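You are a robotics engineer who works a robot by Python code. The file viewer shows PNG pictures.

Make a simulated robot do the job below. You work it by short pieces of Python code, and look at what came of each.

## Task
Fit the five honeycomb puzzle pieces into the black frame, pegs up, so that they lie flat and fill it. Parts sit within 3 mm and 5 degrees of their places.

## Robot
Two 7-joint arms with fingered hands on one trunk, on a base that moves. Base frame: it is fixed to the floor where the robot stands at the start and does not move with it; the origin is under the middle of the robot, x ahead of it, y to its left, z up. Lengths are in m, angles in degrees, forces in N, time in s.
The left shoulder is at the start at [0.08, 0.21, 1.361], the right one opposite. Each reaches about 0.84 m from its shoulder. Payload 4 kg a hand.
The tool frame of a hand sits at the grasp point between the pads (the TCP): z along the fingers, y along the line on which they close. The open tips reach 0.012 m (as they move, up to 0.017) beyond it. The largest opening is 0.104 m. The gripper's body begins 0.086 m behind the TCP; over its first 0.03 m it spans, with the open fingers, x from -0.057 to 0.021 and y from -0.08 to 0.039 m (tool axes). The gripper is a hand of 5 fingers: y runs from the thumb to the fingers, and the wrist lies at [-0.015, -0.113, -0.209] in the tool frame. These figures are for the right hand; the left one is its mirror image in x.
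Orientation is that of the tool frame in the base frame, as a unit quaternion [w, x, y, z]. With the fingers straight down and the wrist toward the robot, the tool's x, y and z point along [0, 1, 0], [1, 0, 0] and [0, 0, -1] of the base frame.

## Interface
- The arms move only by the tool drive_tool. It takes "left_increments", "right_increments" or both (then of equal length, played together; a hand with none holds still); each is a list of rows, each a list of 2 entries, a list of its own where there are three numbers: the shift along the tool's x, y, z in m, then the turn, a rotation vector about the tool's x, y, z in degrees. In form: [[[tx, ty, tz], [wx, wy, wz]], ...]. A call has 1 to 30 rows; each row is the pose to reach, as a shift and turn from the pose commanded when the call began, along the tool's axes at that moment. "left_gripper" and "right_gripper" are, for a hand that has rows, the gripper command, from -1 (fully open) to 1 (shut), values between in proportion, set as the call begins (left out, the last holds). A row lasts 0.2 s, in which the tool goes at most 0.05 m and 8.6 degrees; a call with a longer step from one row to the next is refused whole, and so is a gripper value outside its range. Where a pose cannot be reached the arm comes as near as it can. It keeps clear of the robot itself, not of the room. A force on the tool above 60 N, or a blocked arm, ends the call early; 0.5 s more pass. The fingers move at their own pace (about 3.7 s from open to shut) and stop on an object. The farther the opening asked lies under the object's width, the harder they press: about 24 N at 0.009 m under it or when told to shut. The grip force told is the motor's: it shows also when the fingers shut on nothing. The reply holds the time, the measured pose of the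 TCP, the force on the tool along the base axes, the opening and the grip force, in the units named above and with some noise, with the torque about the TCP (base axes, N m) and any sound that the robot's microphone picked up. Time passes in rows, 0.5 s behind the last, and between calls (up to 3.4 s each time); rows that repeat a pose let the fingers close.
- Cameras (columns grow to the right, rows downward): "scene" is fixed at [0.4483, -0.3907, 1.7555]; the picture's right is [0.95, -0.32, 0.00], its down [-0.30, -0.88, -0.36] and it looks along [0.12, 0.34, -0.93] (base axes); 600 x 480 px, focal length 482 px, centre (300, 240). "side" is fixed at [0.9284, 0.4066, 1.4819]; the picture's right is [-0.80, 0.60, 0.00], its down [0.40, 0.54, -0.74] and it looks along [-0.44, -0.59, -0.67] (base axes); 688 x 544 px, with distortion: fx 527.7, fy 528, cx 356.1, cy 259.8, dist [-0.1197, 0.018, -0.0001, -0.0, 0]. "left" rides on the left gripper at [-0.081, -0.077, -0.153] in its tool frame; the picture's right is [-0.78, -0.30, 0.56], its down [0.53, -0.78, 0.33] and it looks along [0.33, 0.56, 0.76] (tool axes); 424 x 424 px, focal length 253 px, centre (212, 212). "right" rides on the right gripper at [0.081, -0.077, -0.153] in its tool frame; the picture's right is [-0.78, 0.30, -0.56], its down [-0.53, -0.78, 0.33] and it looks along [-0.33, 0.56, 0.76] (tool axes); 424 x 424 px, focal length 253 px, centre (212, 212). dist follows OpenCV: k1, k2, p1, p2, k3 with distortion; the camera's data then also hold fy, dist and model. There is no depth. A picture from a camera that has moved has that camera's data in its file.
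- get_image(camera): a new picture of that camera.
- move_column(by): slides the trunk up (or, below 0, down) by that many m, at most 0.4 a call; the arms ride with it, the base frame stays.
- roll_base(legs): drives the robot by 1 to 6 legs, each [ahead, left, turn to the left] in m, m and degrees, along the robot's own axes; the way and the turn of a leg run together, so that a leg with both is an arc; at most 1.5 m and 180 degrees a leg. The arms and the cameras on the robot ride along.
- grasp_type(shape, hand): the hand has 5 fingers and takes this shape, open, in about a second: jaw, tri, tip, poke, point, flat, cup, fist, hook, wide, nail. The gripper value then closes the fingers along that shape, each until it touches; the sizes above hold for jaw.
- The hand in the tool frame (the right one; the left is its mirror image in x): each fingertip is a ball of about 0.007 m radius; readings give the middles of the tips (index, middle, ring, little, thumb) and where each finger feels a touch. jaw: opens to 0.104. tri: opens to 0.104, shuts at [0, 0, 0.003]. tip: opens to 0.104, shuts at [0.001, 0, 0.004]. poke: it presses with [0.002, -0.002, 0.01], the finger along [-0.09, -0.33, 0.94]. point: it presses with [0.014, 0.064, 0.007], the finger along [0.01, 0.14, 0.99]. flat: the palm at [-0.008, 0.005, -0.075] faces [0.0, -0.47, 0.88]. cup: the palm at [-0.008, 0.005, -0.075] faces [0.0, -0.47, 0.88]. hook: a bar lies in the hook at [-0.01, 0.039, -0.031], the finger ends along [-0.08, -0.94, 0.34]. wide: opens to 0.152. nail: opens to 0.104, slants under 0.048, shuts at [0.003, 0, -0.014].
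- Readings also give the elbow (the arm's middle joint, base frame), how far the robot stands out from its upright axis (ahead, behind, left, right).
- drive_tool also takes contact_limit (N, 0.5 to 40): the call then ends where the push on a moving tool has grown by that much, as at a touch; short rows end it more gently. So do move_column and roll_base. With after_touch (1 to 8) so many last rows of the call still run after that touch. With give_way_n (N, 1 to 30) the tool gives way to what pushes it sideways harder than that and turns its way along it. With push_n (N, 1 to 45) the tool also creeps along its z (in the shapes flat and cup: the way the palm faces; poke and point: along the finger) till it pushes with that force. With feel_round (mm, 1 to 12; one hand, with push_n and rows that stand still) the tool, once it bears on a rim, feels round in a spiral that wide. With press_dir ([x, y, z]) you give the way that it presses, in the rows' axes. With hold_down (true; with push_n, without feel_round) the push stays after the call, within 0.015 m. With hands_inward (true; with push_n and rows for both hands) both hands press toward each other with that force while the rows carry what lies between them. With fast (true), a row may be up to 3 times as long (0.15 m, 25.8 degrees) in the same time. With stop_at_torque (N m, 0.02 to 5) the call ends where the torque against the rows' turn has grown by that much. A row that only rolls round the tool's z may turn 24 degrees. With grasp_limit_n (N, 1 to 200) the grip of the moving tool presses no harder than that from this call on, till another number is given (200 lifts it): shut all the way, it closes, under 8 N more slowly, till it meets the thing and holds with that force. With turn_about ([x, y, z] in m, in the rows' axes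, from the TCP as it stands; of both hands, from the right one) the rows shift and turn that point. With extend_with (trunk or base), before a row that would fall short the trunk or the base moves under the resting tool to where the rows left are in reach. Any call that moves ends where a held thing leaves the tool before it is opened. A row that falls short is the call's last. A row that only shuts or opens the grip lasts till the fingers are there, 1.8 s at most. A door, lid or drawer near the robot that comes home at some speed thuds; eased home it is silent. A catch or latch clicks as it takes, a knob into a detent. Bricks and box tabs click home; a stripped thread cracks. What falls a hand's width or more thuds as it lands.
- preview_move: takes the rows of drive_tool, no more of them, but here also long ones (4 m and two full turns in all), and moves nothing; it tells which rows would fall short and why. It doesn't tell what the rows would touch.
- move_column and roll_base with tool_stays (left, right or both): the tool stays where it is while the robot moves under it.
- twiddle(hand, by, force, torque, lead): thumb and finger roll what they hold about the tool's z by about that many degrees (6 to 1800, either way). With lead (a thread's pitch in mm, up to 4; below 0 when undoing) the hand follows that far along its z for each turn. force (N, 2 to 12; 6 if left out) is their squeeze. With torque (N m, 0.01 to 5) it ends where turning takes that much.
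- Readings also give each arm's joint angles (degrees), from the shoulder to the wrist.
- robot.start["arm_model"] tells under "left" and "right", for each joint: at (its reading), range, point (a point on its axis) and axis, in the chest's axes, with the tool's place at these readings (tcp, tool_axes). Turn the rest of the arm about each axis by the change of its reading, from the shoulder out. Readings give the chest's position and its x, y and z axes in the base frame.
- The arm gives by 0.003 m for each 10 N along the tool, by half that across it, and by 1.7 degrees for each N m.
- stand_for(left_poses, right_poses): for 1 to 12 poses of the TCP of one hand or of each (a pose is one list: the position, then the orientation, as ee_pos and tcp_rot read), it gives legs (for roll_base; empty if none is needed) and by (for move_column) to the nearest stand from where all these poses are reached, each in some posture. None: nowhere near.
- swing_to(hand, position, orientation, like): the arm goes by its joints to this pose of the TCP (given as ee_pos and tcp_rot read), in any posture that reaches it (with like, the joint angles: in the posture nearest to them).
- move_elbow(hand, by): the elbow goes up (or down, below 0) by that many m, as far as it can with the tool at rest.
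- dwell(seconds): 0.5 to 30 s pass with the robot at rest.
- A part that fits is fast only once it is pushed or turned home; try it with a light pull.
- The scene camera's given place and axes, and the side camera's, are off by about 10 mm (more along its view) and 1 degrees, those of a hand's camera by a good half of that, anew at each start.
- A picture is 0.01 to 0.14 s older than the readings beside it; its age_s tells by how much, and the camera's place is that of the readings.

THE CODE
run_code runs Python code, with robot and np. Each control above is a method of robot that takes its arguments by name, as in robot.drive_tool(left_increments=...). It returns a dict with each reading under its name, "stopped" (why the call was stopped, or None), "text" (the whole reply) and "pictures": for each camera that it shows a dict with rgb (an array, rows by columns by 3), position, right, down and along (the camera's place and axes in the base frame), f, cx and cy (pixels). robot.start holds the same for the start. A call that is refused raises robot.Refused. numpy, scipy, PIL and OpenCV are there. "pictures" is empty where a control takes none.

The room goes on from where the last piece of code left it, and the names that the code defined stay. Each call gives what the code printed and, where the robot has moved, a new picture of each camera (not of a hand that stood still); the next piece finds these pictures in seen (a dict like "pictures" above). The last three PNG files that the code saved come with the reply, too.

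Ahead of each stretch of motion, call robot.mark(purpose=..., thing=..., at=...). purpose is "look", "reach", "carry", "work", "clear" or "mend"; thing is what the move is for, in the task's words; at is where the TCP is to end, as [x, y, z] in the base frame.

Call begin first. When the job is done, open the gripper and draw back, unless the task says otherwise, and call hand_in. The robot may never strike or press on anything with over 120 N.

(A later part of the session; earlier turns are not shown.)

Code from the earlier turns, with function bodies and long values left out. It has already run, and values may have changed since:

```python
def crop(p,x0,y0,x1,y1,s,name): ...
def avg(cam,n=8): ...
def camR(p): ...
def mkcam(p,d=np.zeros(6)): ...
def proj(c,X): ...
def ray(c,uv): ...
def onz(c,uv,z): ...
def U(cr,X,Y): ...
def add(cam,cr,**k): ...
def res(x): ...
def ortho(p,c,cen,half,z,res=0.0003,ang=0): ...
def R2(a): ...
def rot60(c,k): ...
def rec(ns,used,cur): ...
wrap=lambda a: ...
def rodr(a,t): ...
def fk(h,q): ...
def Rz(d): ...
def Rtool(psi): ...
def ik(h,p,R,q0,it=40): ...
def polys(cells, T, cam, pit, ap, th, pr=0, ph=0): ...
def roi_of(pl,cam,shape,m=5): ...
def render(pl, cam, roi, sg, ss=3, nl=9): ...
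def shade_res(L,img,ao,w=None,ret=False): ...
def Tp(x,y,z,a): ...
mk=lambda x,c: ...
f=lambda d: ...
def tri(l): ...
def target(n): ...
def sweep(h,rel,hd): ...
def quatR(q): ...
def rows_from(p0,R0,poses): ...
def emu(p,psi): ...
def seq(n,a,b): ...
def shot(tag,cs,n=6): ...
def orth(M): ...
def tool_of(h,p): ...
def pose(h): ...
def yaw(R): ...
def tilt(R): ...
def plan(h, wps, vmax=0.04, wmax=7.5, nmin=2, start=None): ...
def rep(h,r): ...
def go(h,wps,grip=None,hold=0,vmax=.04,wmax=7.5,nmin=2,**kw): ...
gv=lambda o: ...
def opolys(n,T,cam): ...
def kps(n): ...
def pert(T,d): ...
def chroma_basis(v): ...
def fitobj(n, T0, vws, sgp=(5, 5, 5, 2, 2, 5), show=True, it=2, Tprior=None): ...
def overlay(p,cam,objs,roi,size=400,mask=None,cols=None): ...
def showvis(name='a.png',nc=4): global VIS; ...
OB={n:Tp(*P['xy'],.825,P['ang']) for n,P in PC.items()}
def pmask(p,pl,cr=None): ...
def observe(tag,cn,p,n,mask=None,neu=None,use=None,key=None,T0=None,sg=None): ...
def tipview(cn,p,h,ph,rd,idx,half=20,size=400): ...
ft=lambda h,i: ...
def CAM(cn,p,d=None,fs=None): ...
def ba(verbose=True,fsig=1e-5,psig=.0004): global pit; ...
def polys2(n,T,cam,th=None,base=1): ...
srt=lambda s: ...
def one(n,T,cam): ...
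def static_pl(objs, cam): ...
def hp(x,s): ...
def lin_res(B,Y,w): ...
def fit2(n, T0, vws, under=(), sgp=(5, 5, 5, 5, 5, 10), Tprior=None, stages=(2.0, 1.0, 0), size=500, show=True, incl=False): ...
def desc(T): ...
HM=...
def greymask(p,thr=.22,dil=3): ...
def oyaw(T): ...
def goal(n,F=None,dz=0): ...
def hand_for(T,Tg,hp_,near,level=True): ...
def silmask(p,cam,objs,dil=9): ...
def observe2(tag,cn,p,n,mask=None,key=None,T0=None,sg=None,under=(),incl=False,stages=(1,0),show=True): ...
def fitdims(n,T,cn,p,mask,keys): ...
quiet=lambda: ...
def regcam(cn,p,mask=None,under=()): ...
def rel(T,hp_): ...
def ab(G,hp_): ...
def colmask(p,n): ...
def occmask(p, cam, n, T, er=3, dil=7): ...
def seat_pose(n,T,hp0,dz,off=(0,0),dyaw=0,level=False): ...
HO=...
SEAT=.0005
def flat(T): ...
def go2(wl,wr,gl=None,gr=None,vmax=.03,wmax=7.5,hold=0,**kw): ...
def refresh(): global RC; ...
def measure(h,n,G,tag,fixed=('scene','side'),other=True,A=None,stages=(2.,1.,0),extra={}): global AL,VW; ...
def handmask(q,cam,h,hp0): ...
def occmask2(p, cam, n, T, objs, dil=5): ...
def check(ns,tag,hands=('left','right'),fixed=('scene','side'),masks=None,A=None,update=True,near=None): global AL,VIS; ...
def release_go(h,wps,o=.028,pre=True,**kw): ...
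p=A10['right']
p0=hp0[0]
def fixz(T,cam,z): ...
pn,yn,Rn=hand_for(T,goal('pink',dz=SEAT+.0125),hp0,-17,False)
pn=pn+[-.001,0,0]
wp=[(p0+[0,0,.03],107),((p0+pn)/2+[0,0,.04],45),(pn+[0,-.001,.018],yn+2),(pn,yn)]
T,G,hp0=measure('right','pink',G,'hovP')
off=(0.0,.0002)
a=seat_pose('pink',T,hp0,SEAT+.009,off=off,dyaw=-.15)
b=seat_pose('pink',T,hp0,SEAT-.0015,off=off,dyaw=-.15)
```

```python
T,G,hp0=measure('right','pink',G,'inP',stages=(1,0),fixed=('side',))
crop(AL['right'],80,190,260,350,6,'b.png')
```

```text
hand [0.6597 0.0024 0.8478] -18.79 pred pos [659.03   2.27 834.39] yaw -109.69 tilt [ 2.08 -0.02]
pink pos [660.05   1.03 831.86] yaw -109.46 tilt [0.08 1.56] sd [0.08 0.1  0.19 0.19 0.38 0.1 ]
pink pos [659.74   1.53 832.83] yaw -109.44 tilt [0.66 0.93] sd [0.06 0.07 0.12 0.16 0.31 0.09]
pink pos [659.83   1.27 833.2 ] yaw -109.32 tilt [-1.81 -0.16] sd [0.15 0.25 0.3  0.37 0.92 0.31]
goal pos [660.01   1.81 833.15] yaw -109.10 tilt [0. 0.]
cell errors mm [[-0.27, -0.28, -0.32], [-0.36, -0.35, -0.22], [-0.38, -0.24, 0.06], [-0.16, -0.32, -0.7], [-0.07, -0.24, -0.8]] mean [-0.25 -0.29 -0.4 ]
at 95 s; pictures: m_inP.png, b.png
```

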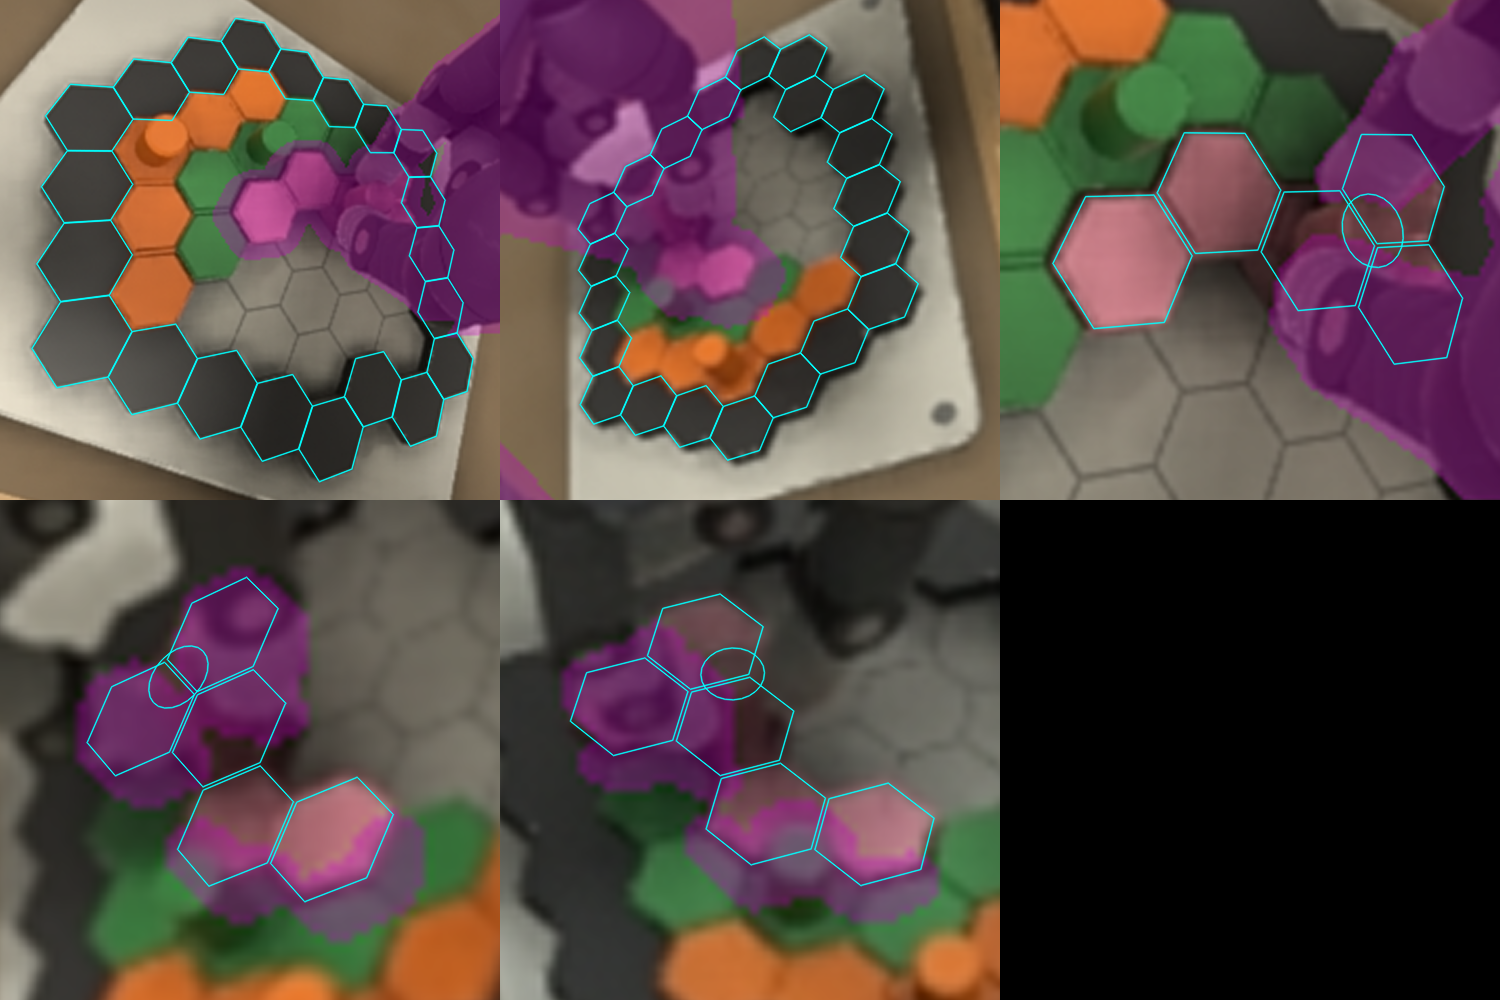

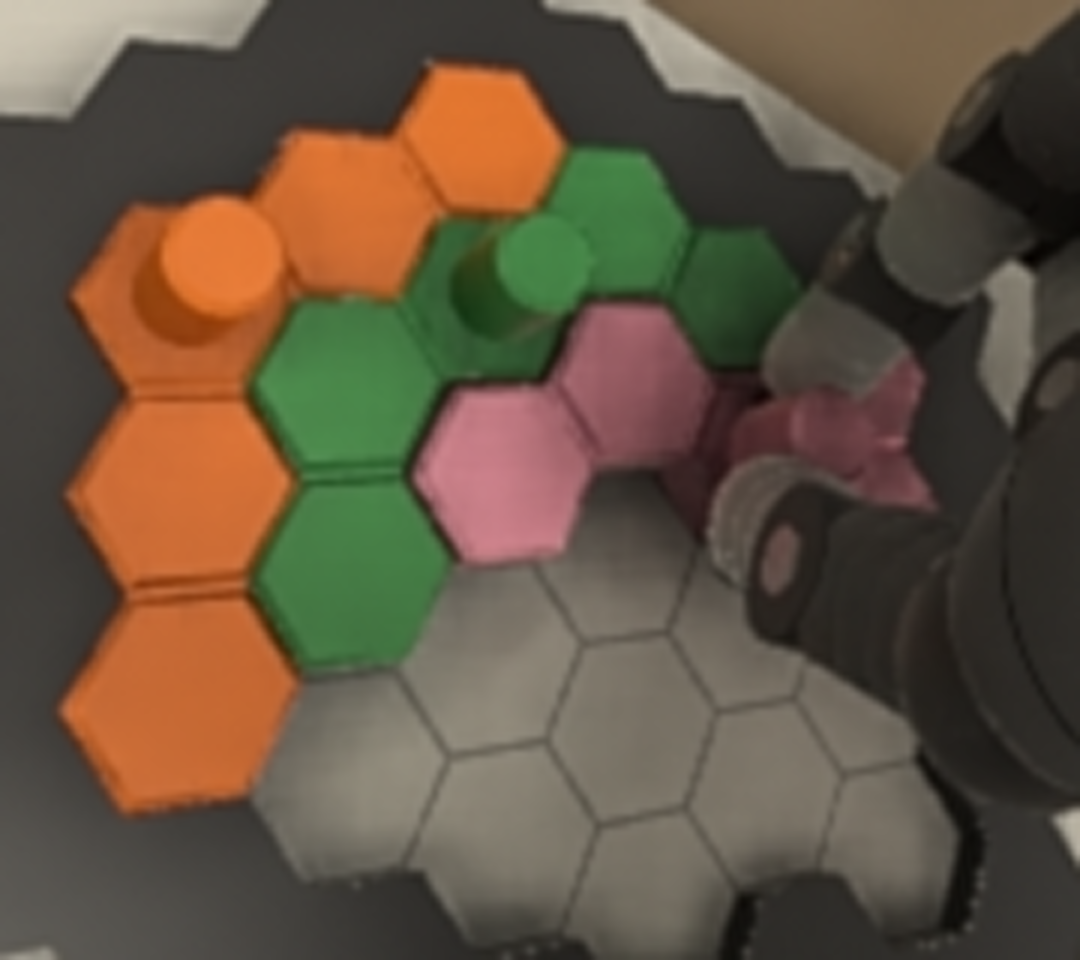

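```python
p0,R0=pose('right'); y0=yaw(R0); pn=p0+[.0018,.0007,.0003]
robot.mark(purpose='work',thing='pink puzzle piece',at=pn.tolist())
r=go('right',[(pn,y0,R0)],vmax=.0015)
p0,R0=pose('right'); y0=yaw(R0); tp=np.r_[OB['blue'][1][:2],.872]
robot.mark(purpose='clear',thing='pink puzzle piece',at=(p0+[0,0,.035]).tolist())
r=release_go('right',[(p0+[0,0,.035],y0)],vmax=.02)
wp=[([.585,-.17,.95],-50),([.49,-.35,.945],-85),(tp+[0,0,.025],-90),(tp,-90)]
pv=robot.preview_move(right_increments=plan('right',wp+[(tp-[0,0,.03],-90)],.035))['text']; print(pv)
robot.mark(purpose='reach',thing='blue puzzle piece',at=[*tp[:2],.8432])
if pv.startswith('every row'): r=go('right',wp,vmax=.035)
```

```text
2 rows
t 96.0 stop None | pos [0.6598 0.0034 0.8465] yaw -18.74 tilt [0.02 0.13] F [-1.6, -0.3, 2.7] open 0.0095 grip 7.9
  tips [0.0001, 0.0102, 0.0037] [0.0002, -0.0122, 0.0018] q [-37.4, 20.3, -22.9, 77.8, -25.4, -79.9, 65.0]
   right_touch [[-0.0005, 0.0053, 0.0046], None, None, None, [-0.0007, -0.0074, 0.0021]]
   right joints allow a turn about the tool's z of [100.0, -180.0]
5 rows
t 98.5 stop None | pos [0.6609 0.0034 0.8812] yaw -18.37 tilt [-0.07 -0.1 ] F [0.3, 0.7, 0.4] open 0.0289 grip 0.0
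  tips [-0.0004, 0.0219, 0.0034] [0.0, -0.0214, 0.0028] q [-37.5, 22.0, -22.6, 82.5, -24.4, -85.3, 61.6]
   right joints allow a turn about the tool's z of [120.0, -190.0]
every row is in reach
right fingertips at the last pose, as now bent (base frame): [[0.477, -0.404, 0.837], [0.468, -0.378, 0.888], [0.452, -0.375, 0.897], [0.44, -0.374, 0.903], [0.477, -0.36, 0.838]]
17 rows
t 102.2 stop None | pos [ 0.4767 -0.382   0.8716] yaw -90.02 tilt [ 0.14 -0.2 ] F [0.0, 1.1, -0.5] open 0.0289 grip 0.1
  tips [-0.0004, 0.0219, 0.0034] [0.0, -0.0214, 0.0028] q [-6.1, -11.4, 5.2, 113.1, -34.7, -91.0, 72.4]
   right joints allow a turn about the tool's z of [40.0, -200.0]
at 102 s; pictures: scene, right, side
```

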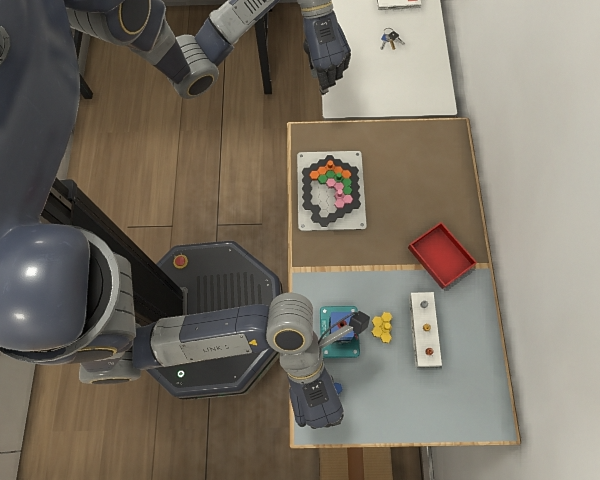

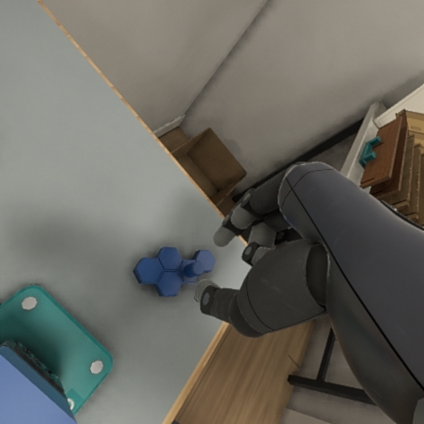

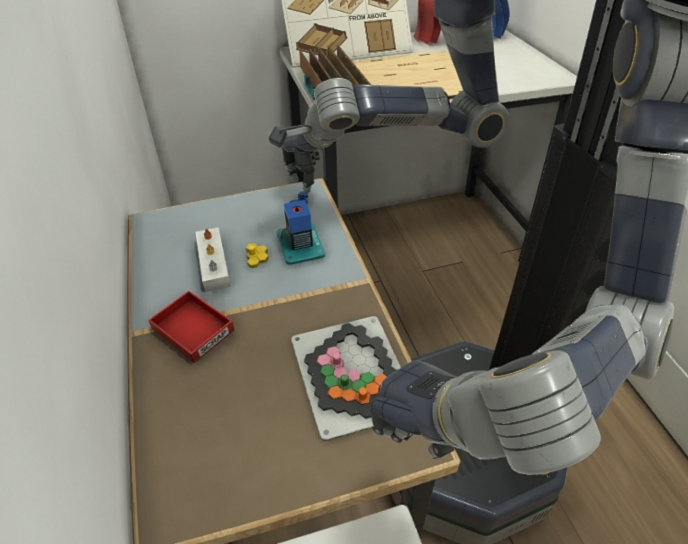

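```python
A11=shot('preB',['right','left','side','scene'],8); p=A11['right']; print(pose('right')[0]); VIS=[]
Tbl=fit2('blue',OB['blue'],[('right',p,CAM('right',p),HO['right'],1)],sgp=(3,3,.3,.2,.2,3)); print(desc(OB['blue'])); showvis('p2.png')
out=check(['pink','green','orange'],'setP',hands=('left',),A=A11)
```

```text
[ 0.4767 -0.382   0.8716]
blue pos [ 476.57 -382.49  828.96] yaw -5.27 tilt [ 0.08 -0.05] sd [0.08 0.09 0.24 0.18 0.18 0.13]
pos [ 477.36 -381.29  828.14] yaw -5.46 tilt [ 0. -0.]
pink pos [660.38   2.02 833.52] yaw -109.68 tilt [-0.49  0.14] sd [0.03 0.04 0.05 0.1  0.18 0.08]
  dyaw -0.59 cell errors mm [[0.36, 0.21, 0.36], [0.21, 0.08, 0.51], [0.17, 0.28, 0.35], [0.56, 0.15, 0.37], [0.71, 0.28, 0.22]] mean [0.4  0.2  0.36]
green pos [673.42  39.79 833.37] yaw -49.08 tilt [-0.5   0.32] sd [0.04 0.05 0.07 0.16 0.19 0.09]
  dyaw 0.01 cell errors mm [[0.38, 0.37, 0.21], [0.38, 0.36, -0.13], [0.38, 0.37, 0.01], [0.38, 0.37, 0.41], [0.39, 0.37, 0.46]] mean [0.38 0.37 0.19]
orange pos [666.45  73.59 833.27] yaw -109.07 tilt [-0.2   0.48] sd [0.03 0.03 0.06 0.16 0.12 0.06]
  dyaw 0.02 cell errors mm [[-0.07, 0.32, 0.12], [-0.06, 0.33, 0.47], [-0.06, 0.33, 0.29], [-0.06, 0.31, 0.08], [-0.06, 0.31, 0.05]] mean [-0.06  0.32  0.2 ]
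at 102 s; pictures: p2.png, c_setP.png
```

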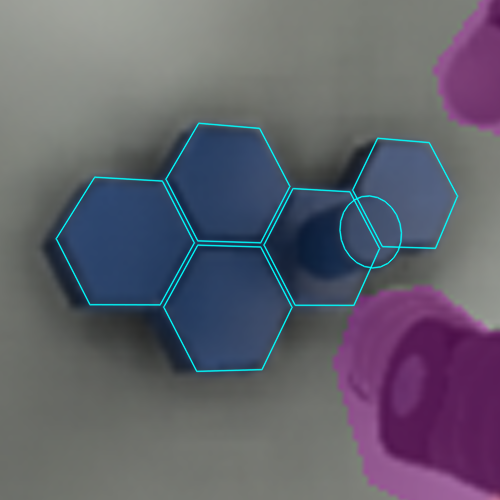

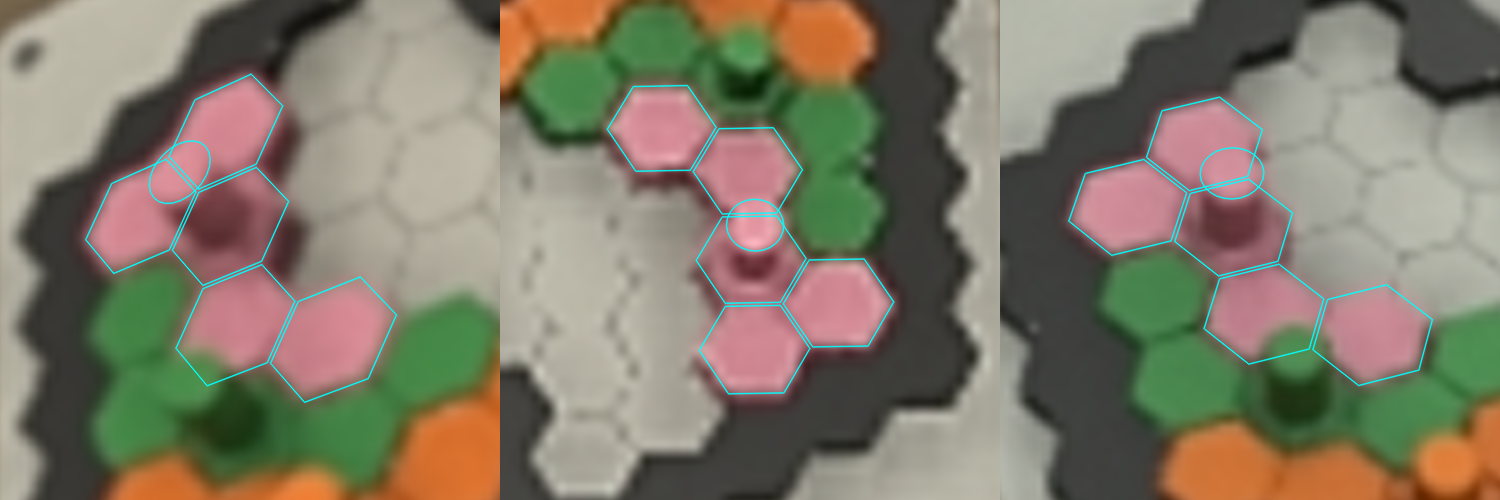

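```python
tp=np.array([.4764,-.3827,.8438])
robot.mark(purpose='reach',thing='blue puzzle piece',at=tp.tolist())
r=go('right',[(tp,-90)],vmax=.012)
e=pose('right')[0]-tp
if np.abs(e).max()<.002:
    r=robot.drive_tool(right_increments=[[[0,0,0],[0,0,0]]],right_gripper=1,grasp_limit_n=8); rep('right',r)
```

```text
4 rows
t 103.2 stop None | pos [ 0.4773 -0.3823  0.8427] yaw -90.01 tilt [ 0.25 -0.15] F [-0.3, -0.3, -0.4] open 0.0289 grip 0.1
  tips [-0.0004, 0.0219, 0.0034] [0.0, -0.0214, 0.0028] q [-6.0, -12.8, 5.1, 108.5, -34.7, -86.2, 75.7]
   right joints allow a turn about the tool's z of [50.0, -200.0]
t 104.9 stop None | pos [ 0.476  -0.3821  0.8437] yaw -89.90 tilt [-0.23  0.5 ] F [0.0, 0.2, 0.5] open 0.0059 grip 8.3
  tips [0.0004, 0.0092, 0.0045] [-0.0005, -0.013, 0.0033] q [-5.8, -12.4, 5.3, 108.6, -34.2, -86.8, 74.9]
   left_mean force [-0.12, 0.06, -0.05]
   right_mean force [-0.18, -0.01, 0.35]
   right_touch [[0.0004, 0.0038, 0.0044], None, None, None, [0.0015, -0.0069, 0.0033]]
   right joints allow a turn about the tool's z of [50.0, -200.0]
at 105 s; pictures: scene, right, side
```

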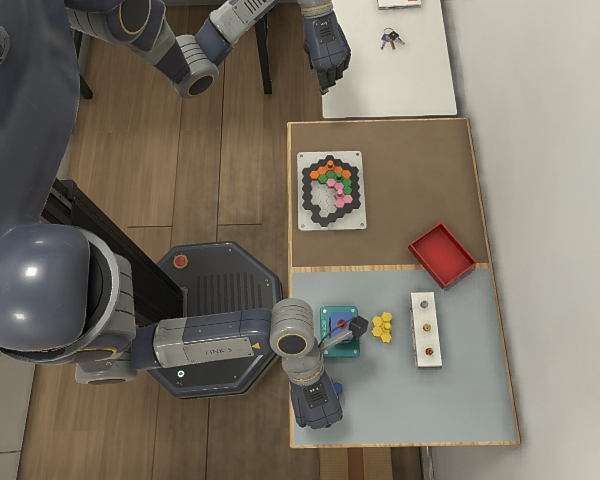

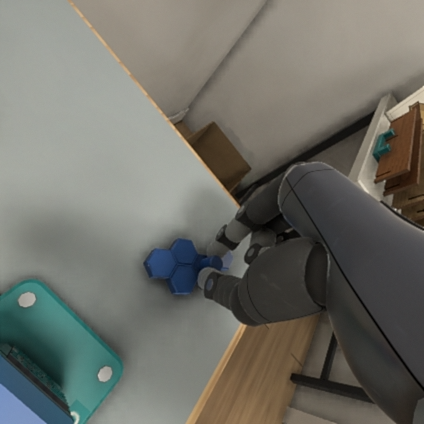

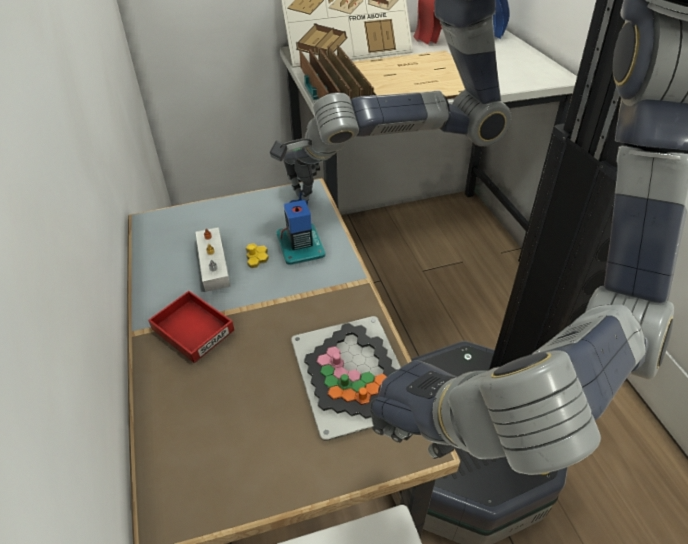

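```python
A12=shot('gripB',['right'],8); p=A12['right']
T=fit2('blue',Tbl,[('right',p,CAM('right',p),HM['right'],1)],sgp=(2,2,.5,1,1,5),size=800); showvis('g3.png')
hp0=tool_of('right',p); T=fixz(T,CAM('right',p),.8287); G=rel(T,hp0); print(G[1])
pn,yn,Rn=hand_for(T,goal('blue',dz=SEAT+.0125),hp0,106,False); pn=pn+[-.0015,-.0005,0]; print(pn,yn); p0=hp0[0]
wp=[(p0+[0,0,.04],-88),([.485,-.365,.955],-65),([.56,-.23,.965],5),([.62,-.07,.91],80),(pn+[-.003,-.003,.02],yn-2),(pn,yn)]
rows=plan('right',wp,.04,7.9); print(len(rows))
if len(rows)<=30: print(robot.preview_move(right_increments=rows)['text'])
else: print(robot.preview_move(right_increments=rows[1::2]+rows[-1:])['text'])
```

```text
blue pos [ 476.41 -381.12  827.8 ] yaw -8.29 tilt [ 1.2 -1.3] sd [0.08 0.1  0.22 0.38 0.39 0.16]
[ 0.0009 -0.0012  0.015 ]
[ 0.6393 -0.0009  0.8606] 109.29703607467286
31
every row is in reach
right fingertips at the last pose, as now bent (base frame): [[0.638, 0.007, 0.855], [0.651, -0.002, 0.912], [0.667, 0.0, 0.92], [0.678, 0.003, 0.926], [0.646, -0.014, 0.857]]
at 105 s; pictures: scene, side, g3.png
```

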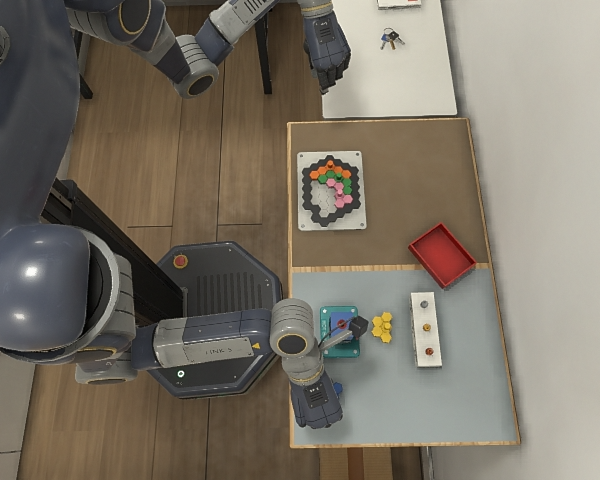

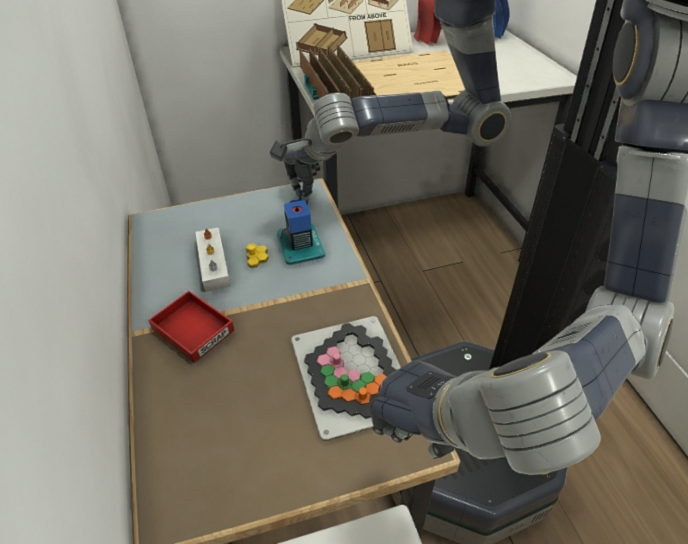

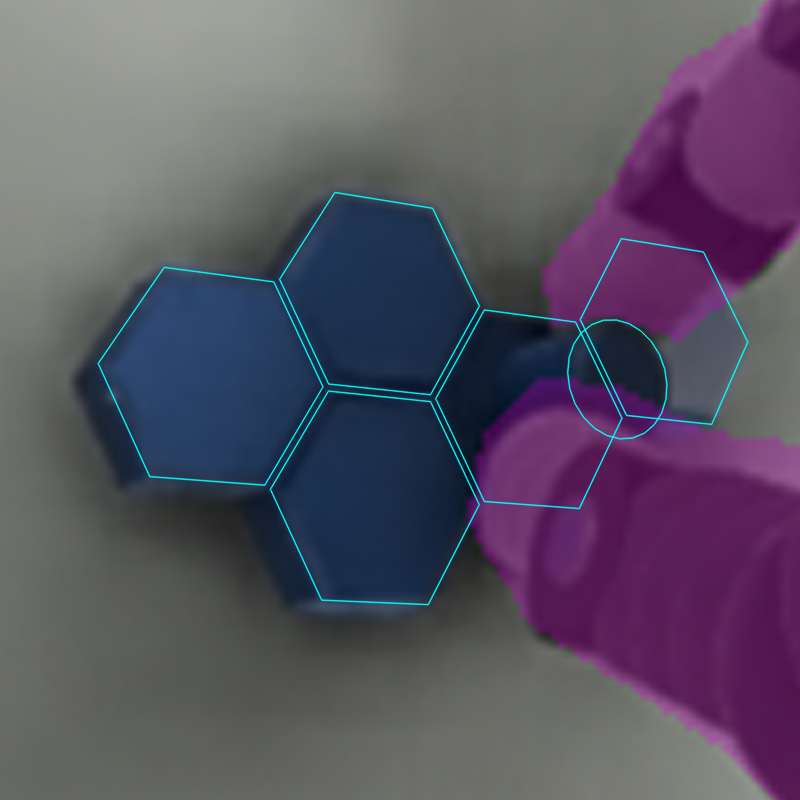

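```python
wp=[(p0+[0,0,.04],-86),([.485,-.365,.955],-65),([.56,-.23,.965],5),([.62,-.07,.91],80),(pn+[-.003,-.003,.02],yn-3),(pn,yn)]
rows=plan('right',wp,.044,7.93); print(len(rows))
robot.mark(purpose='carry',thing='blue puzzle piece',at=(pn+[.0015,.0005,-.0125]).tolist())
if len(rows)<=30: r=go('right',wp,vmax=.044,wmax=7.93)
```

```text
28
28 rows
t 111.0 stop None | pos [ 0.6404 -0.0006  0.8591] yaw 109.17 tilt [0.15 0.  ] F [-0.1, -0.3, -0.6] open 0.0075 grip 8.0
  tips [0.0004, 0.0092, 0.0045] [-0.0005, -0.013, 0.0033] q [-26.3, 33.6, -4.8, 60.3, 39.6, -95.0, -90.7]
   right_touch [[0.0009, 0.0036, 0.0044], None, None, None, [0.0012, -0.0071, 0.0028]]
   right joints allow a turn about the tool's z of [250.0, -90.0]
at 111 s; pictures: scene, right, side
```

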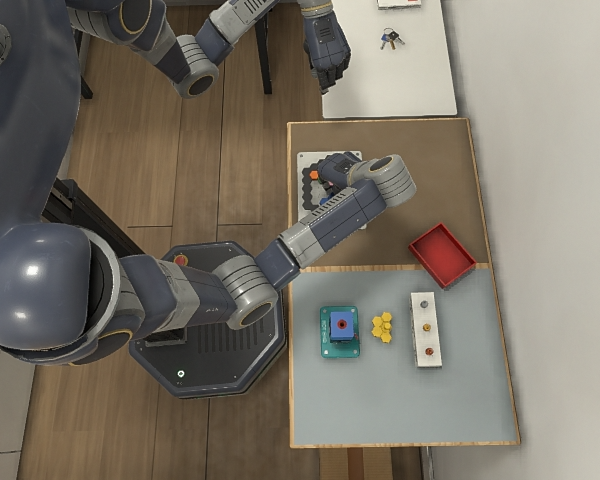

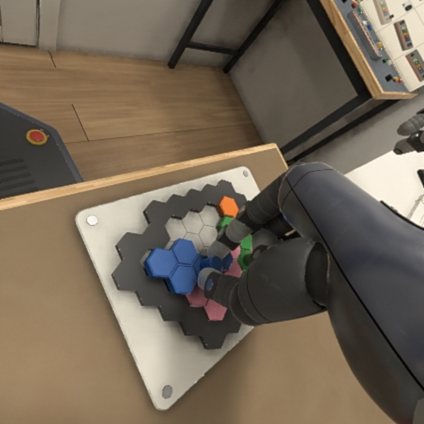

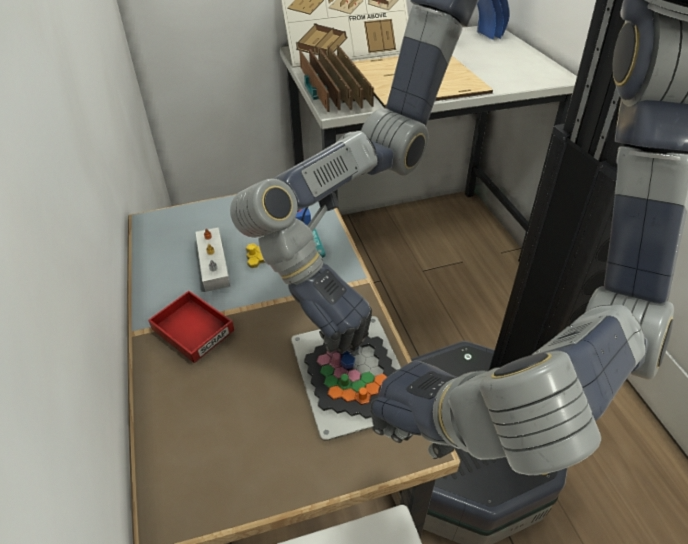

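```python
HM['right']|=pmask(p,[[(222,296),(240,322),(252,330),(270,326),(270,300)]])
T,G,hp0=measure('right','blue',G,'hovB',fixed=('side',))
```

```text
hand [ 0.6404 -0.0006  0.8591] 109.17 pred pos [640.03  -2.1  844.16] yaw -169.22 tilt [ 0.24 -0.4 ]
blue pos [642.4   -3.56 843.35] yaw -169.61 tilt [0.31 0.06] sd [0.07 0.13 0.26 0.3  0.35 0.11]
blue pos [642.23  -3.91 844.08] yaw -169.52 tilt [0.09 0.95] sd [0.04 0.06 0.11 0.27 0.31 0.1 ]
blue pos [641.59  -3.2  845.71] yaw -168.70 tilt [-4.26  6.14] sd [0.11 0.35 0.39 0.46 0.63 0.34]
goal pos [640.47  -1.96 833.15] yaw -169.10 tilt [0. 0.]
cell errors mm [[1.77, -1.95, 10.92], [1.6, -1.75, 11.33], [1.63, -1.9, 11.24], [1.74, -1.8, 11.01], [1.91, -2.0, 10.6]] mean [ 1.73 -1.88 11.02]
at 111 s; pictures: m_hovB.png
```

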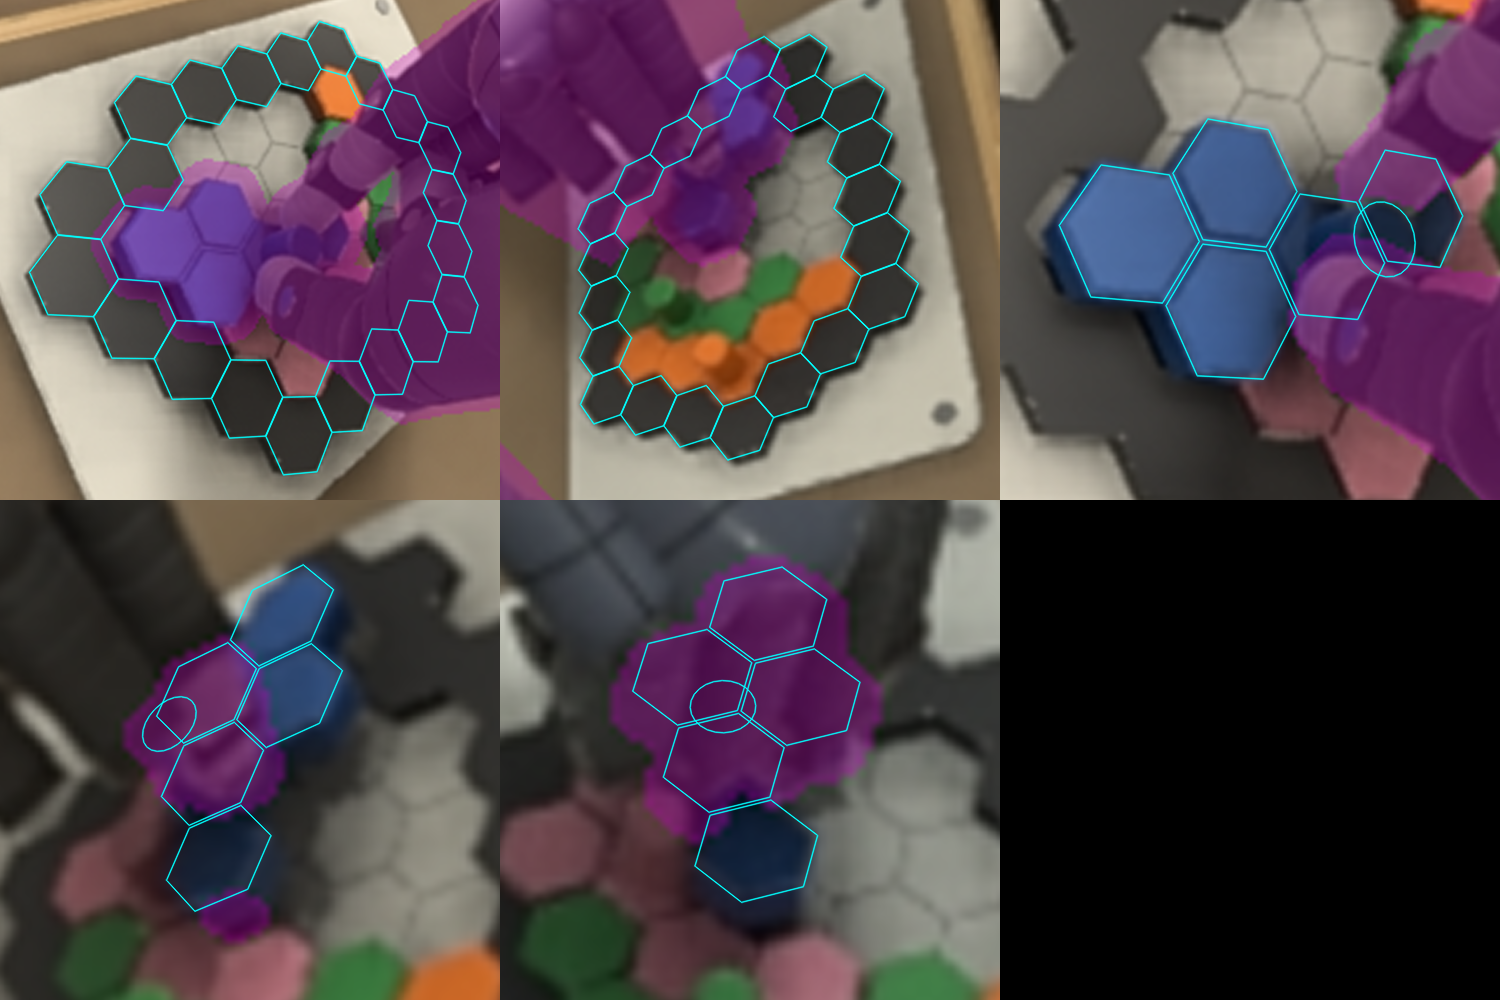

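```python
off=(-.0002,.0003)
a=seat_pose('blue',T,hp0,SEAT+.009,off=off); print(a[:2])
r=go('right',[a],vmax=.002,wmax=2)
```

```text
(array([0.6385, 0.0016, 0.8572]), np.float64(109.59777490015011))
2 rows
t 111.7 stop None | pos [0.6396 0.0002 0.8565] yaw 109.62 tilt [ 0.08 -0.08] F [0.5, -0.9, 0.3] open 0.0075 grip 7.6
  tips [0.0004, 0.0092, 0.0045] [-0.0005, -0.013, 0.0033] q [-26.7, 33.5, -5.0, 60.0, 39.7, -94.8, -90.8]
   right_touch [[0.001, 0.0043, 0.0037], None, None, None, [0.0013, -0.007, 0.0028]]
   right joints allow a turn about the tool's z of [250.0, -90.0]
at 112 s; pictures: scene, side
```

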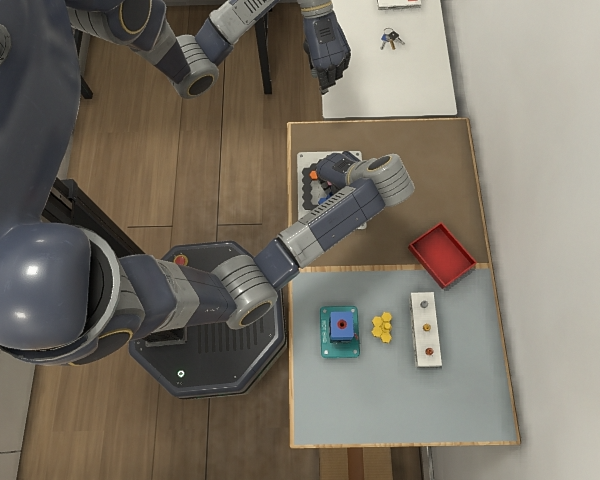

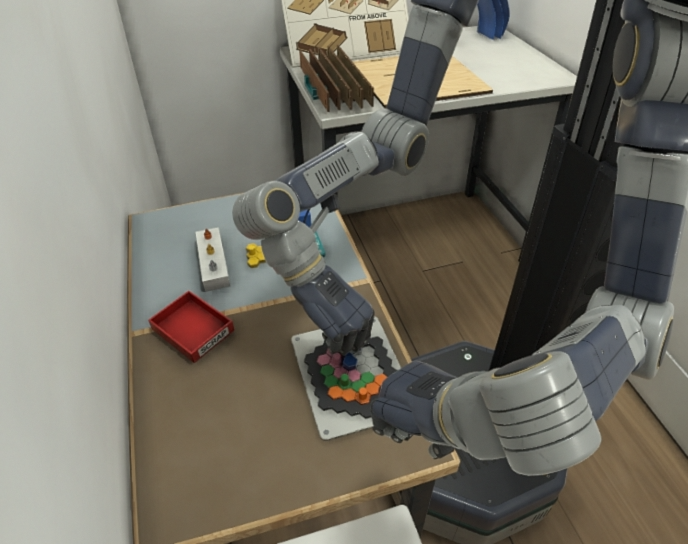

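```python
T,G,hp0=measure('right','blue',G,'lowB',fixed=('side',),stages=(1,0))
```

```text
hand [0.6396 0.0002 0.8565] 109.62 pred pos [641.36  -3.05 841.46] yaw -169.07 tilt [0.16 1.04]
blue pos [640.49  -0.64 840.74] yaw -169.90 tilt [-0.85  0.28] sd [0.08 0.15 0.26 0.28 0.38 0.13]
blue pos [640.27  -1.02 841.46] yaw -169.69 tilt [0.15 0.24] sd [0.05 0.07 0.11 0.26 0.3  0.11]
blue pos [639.67  -1.82 839.7 ] yaw -170.14 tilt [ 3.86 -1.75] sd [0.11 0.41 0.46 0.58 0.82 0.44]
goal pos [640.47  -1.96 833.15] yaw -169.10 tilt [0. 0.]
cell errors mm [[-0.2, 0.94, 8.31], [-0.43, 1.21, 8.47], [-0.39, 1.0, 8.4], [-0.23, 1.14, 8.37], [-0.0, 0.87, 8.21]] mean [-0.25  1.03  8.35]
at 112 s; pictures: m_lowB.png
```

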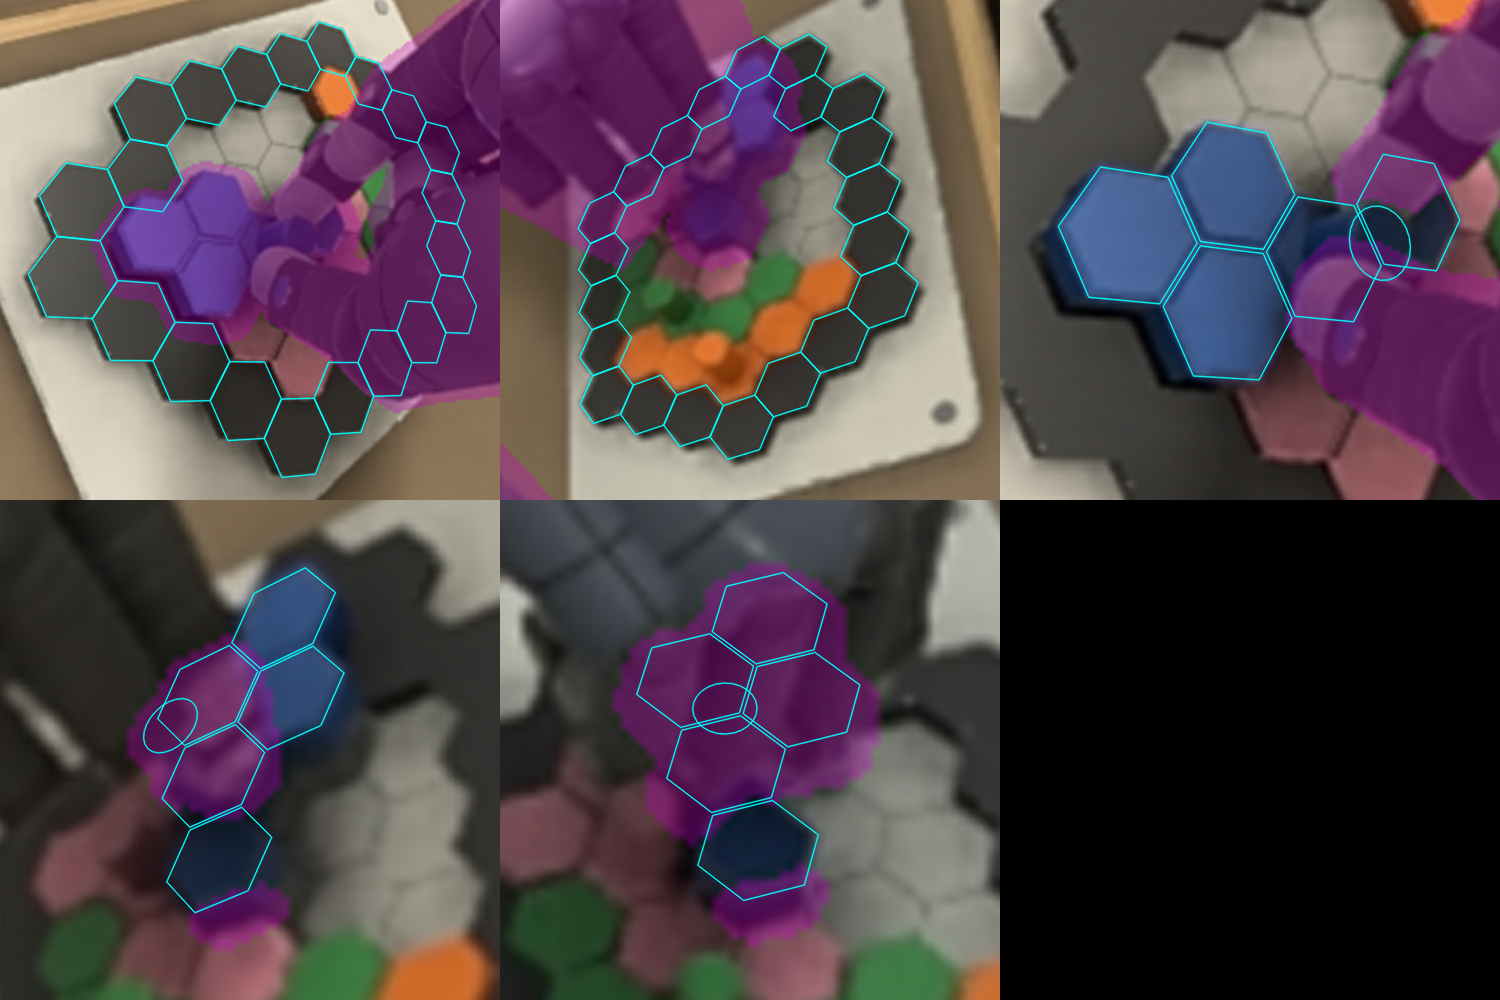

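```python
off=(-.0001,.0003)
a=seat_pose('blue',T,hp0,SEAT+.0075,off=off); b=seat_pose('blue',T,hp0,SEAT-.0015,off=off)
r=go('right',[a,b],vmax=.0016,wmax=.6,contact_limit=4)
```

```text
10 rows
t 114.0 stop None | pos [0.6393 0.0011 0.8488] yaw 110.14 tilt [ 0.45 -0.25] F [-0.7, -0.3, 0.5] open 0.0075 grip 7.5
  tips [0.0004, 0.0092, 0.0045] [-0.0005, -0.013, 0.0033] q [-26.7, 33.3, -5.3, 58.8, 39.4, -93.5, -92.1]
   right_touch [[0.0004, 0.0038, 0.0042], None, None, None, [0.0011, -0.0067, 0.0033]]
   right joints allow a turn about the tool's z of [250.0, -90.0]
at 114 s; pictures: scene, right, side
```

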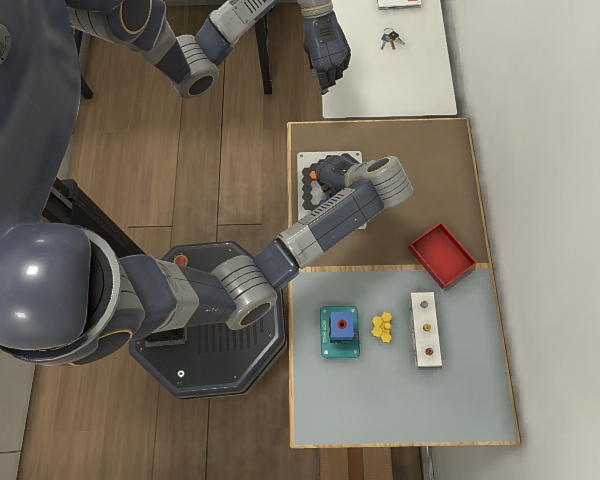

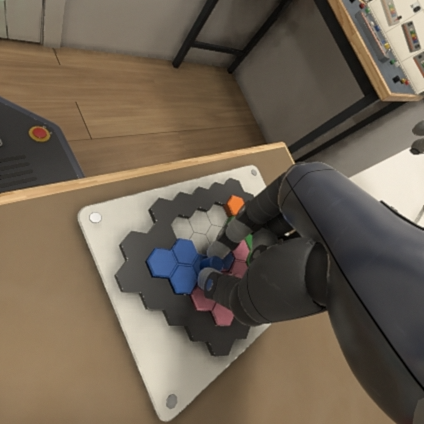

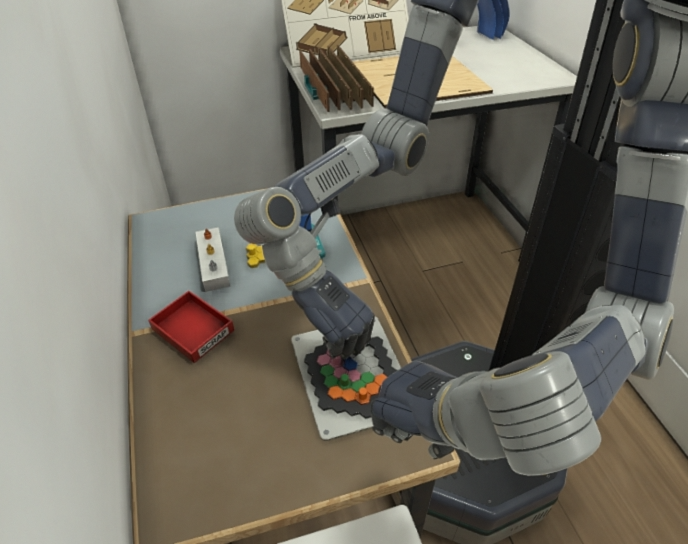

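```python
T,G,hp0=measure('right','blue',G,'inB',stages=(1,0),fixed=('side',))
crop(AL['right'],100,180,280,350,6,'b.png')
```

```text
hand [0.6393 0.0011 0.8488] 110.14 pred pos [640.07  -0.16 833.7 ] yaw -169.17 tilt [-0.22  0.41]
blue pos [640.74  -1.15 832.81] yaw -169.23 tilt [-0.73  0.16] sd [0.07 0.1  0.22 0.29 0.33 0.11]
blue pos [640.56  -1.42 833.12] yaw -169.14 tilt [-0.16  0.91] sd [0.04 0.05 0.11 0.26 0.28 0.09]
blue pos [639.91  -2.92 831.88] yaw -168.62 tilt [-1.27  2.18] sd [0.12 0.49 0.48 0.54 0.86 0.37]
goal pos [640.47  -1.96 833.15] yaw -169.10 tilt [0. 0.]
cell errors mm [[0.09, 0.53, -0.03], [0.08, 0.56, 0.25], [0.08, 0.54, 0.25], [0.09, 0.55, -0.02], [0.11, 0.53, -0.31]] mean [0.09 0.54 0.03]
at 114 s; pictures: m_inB.png, b.png
```

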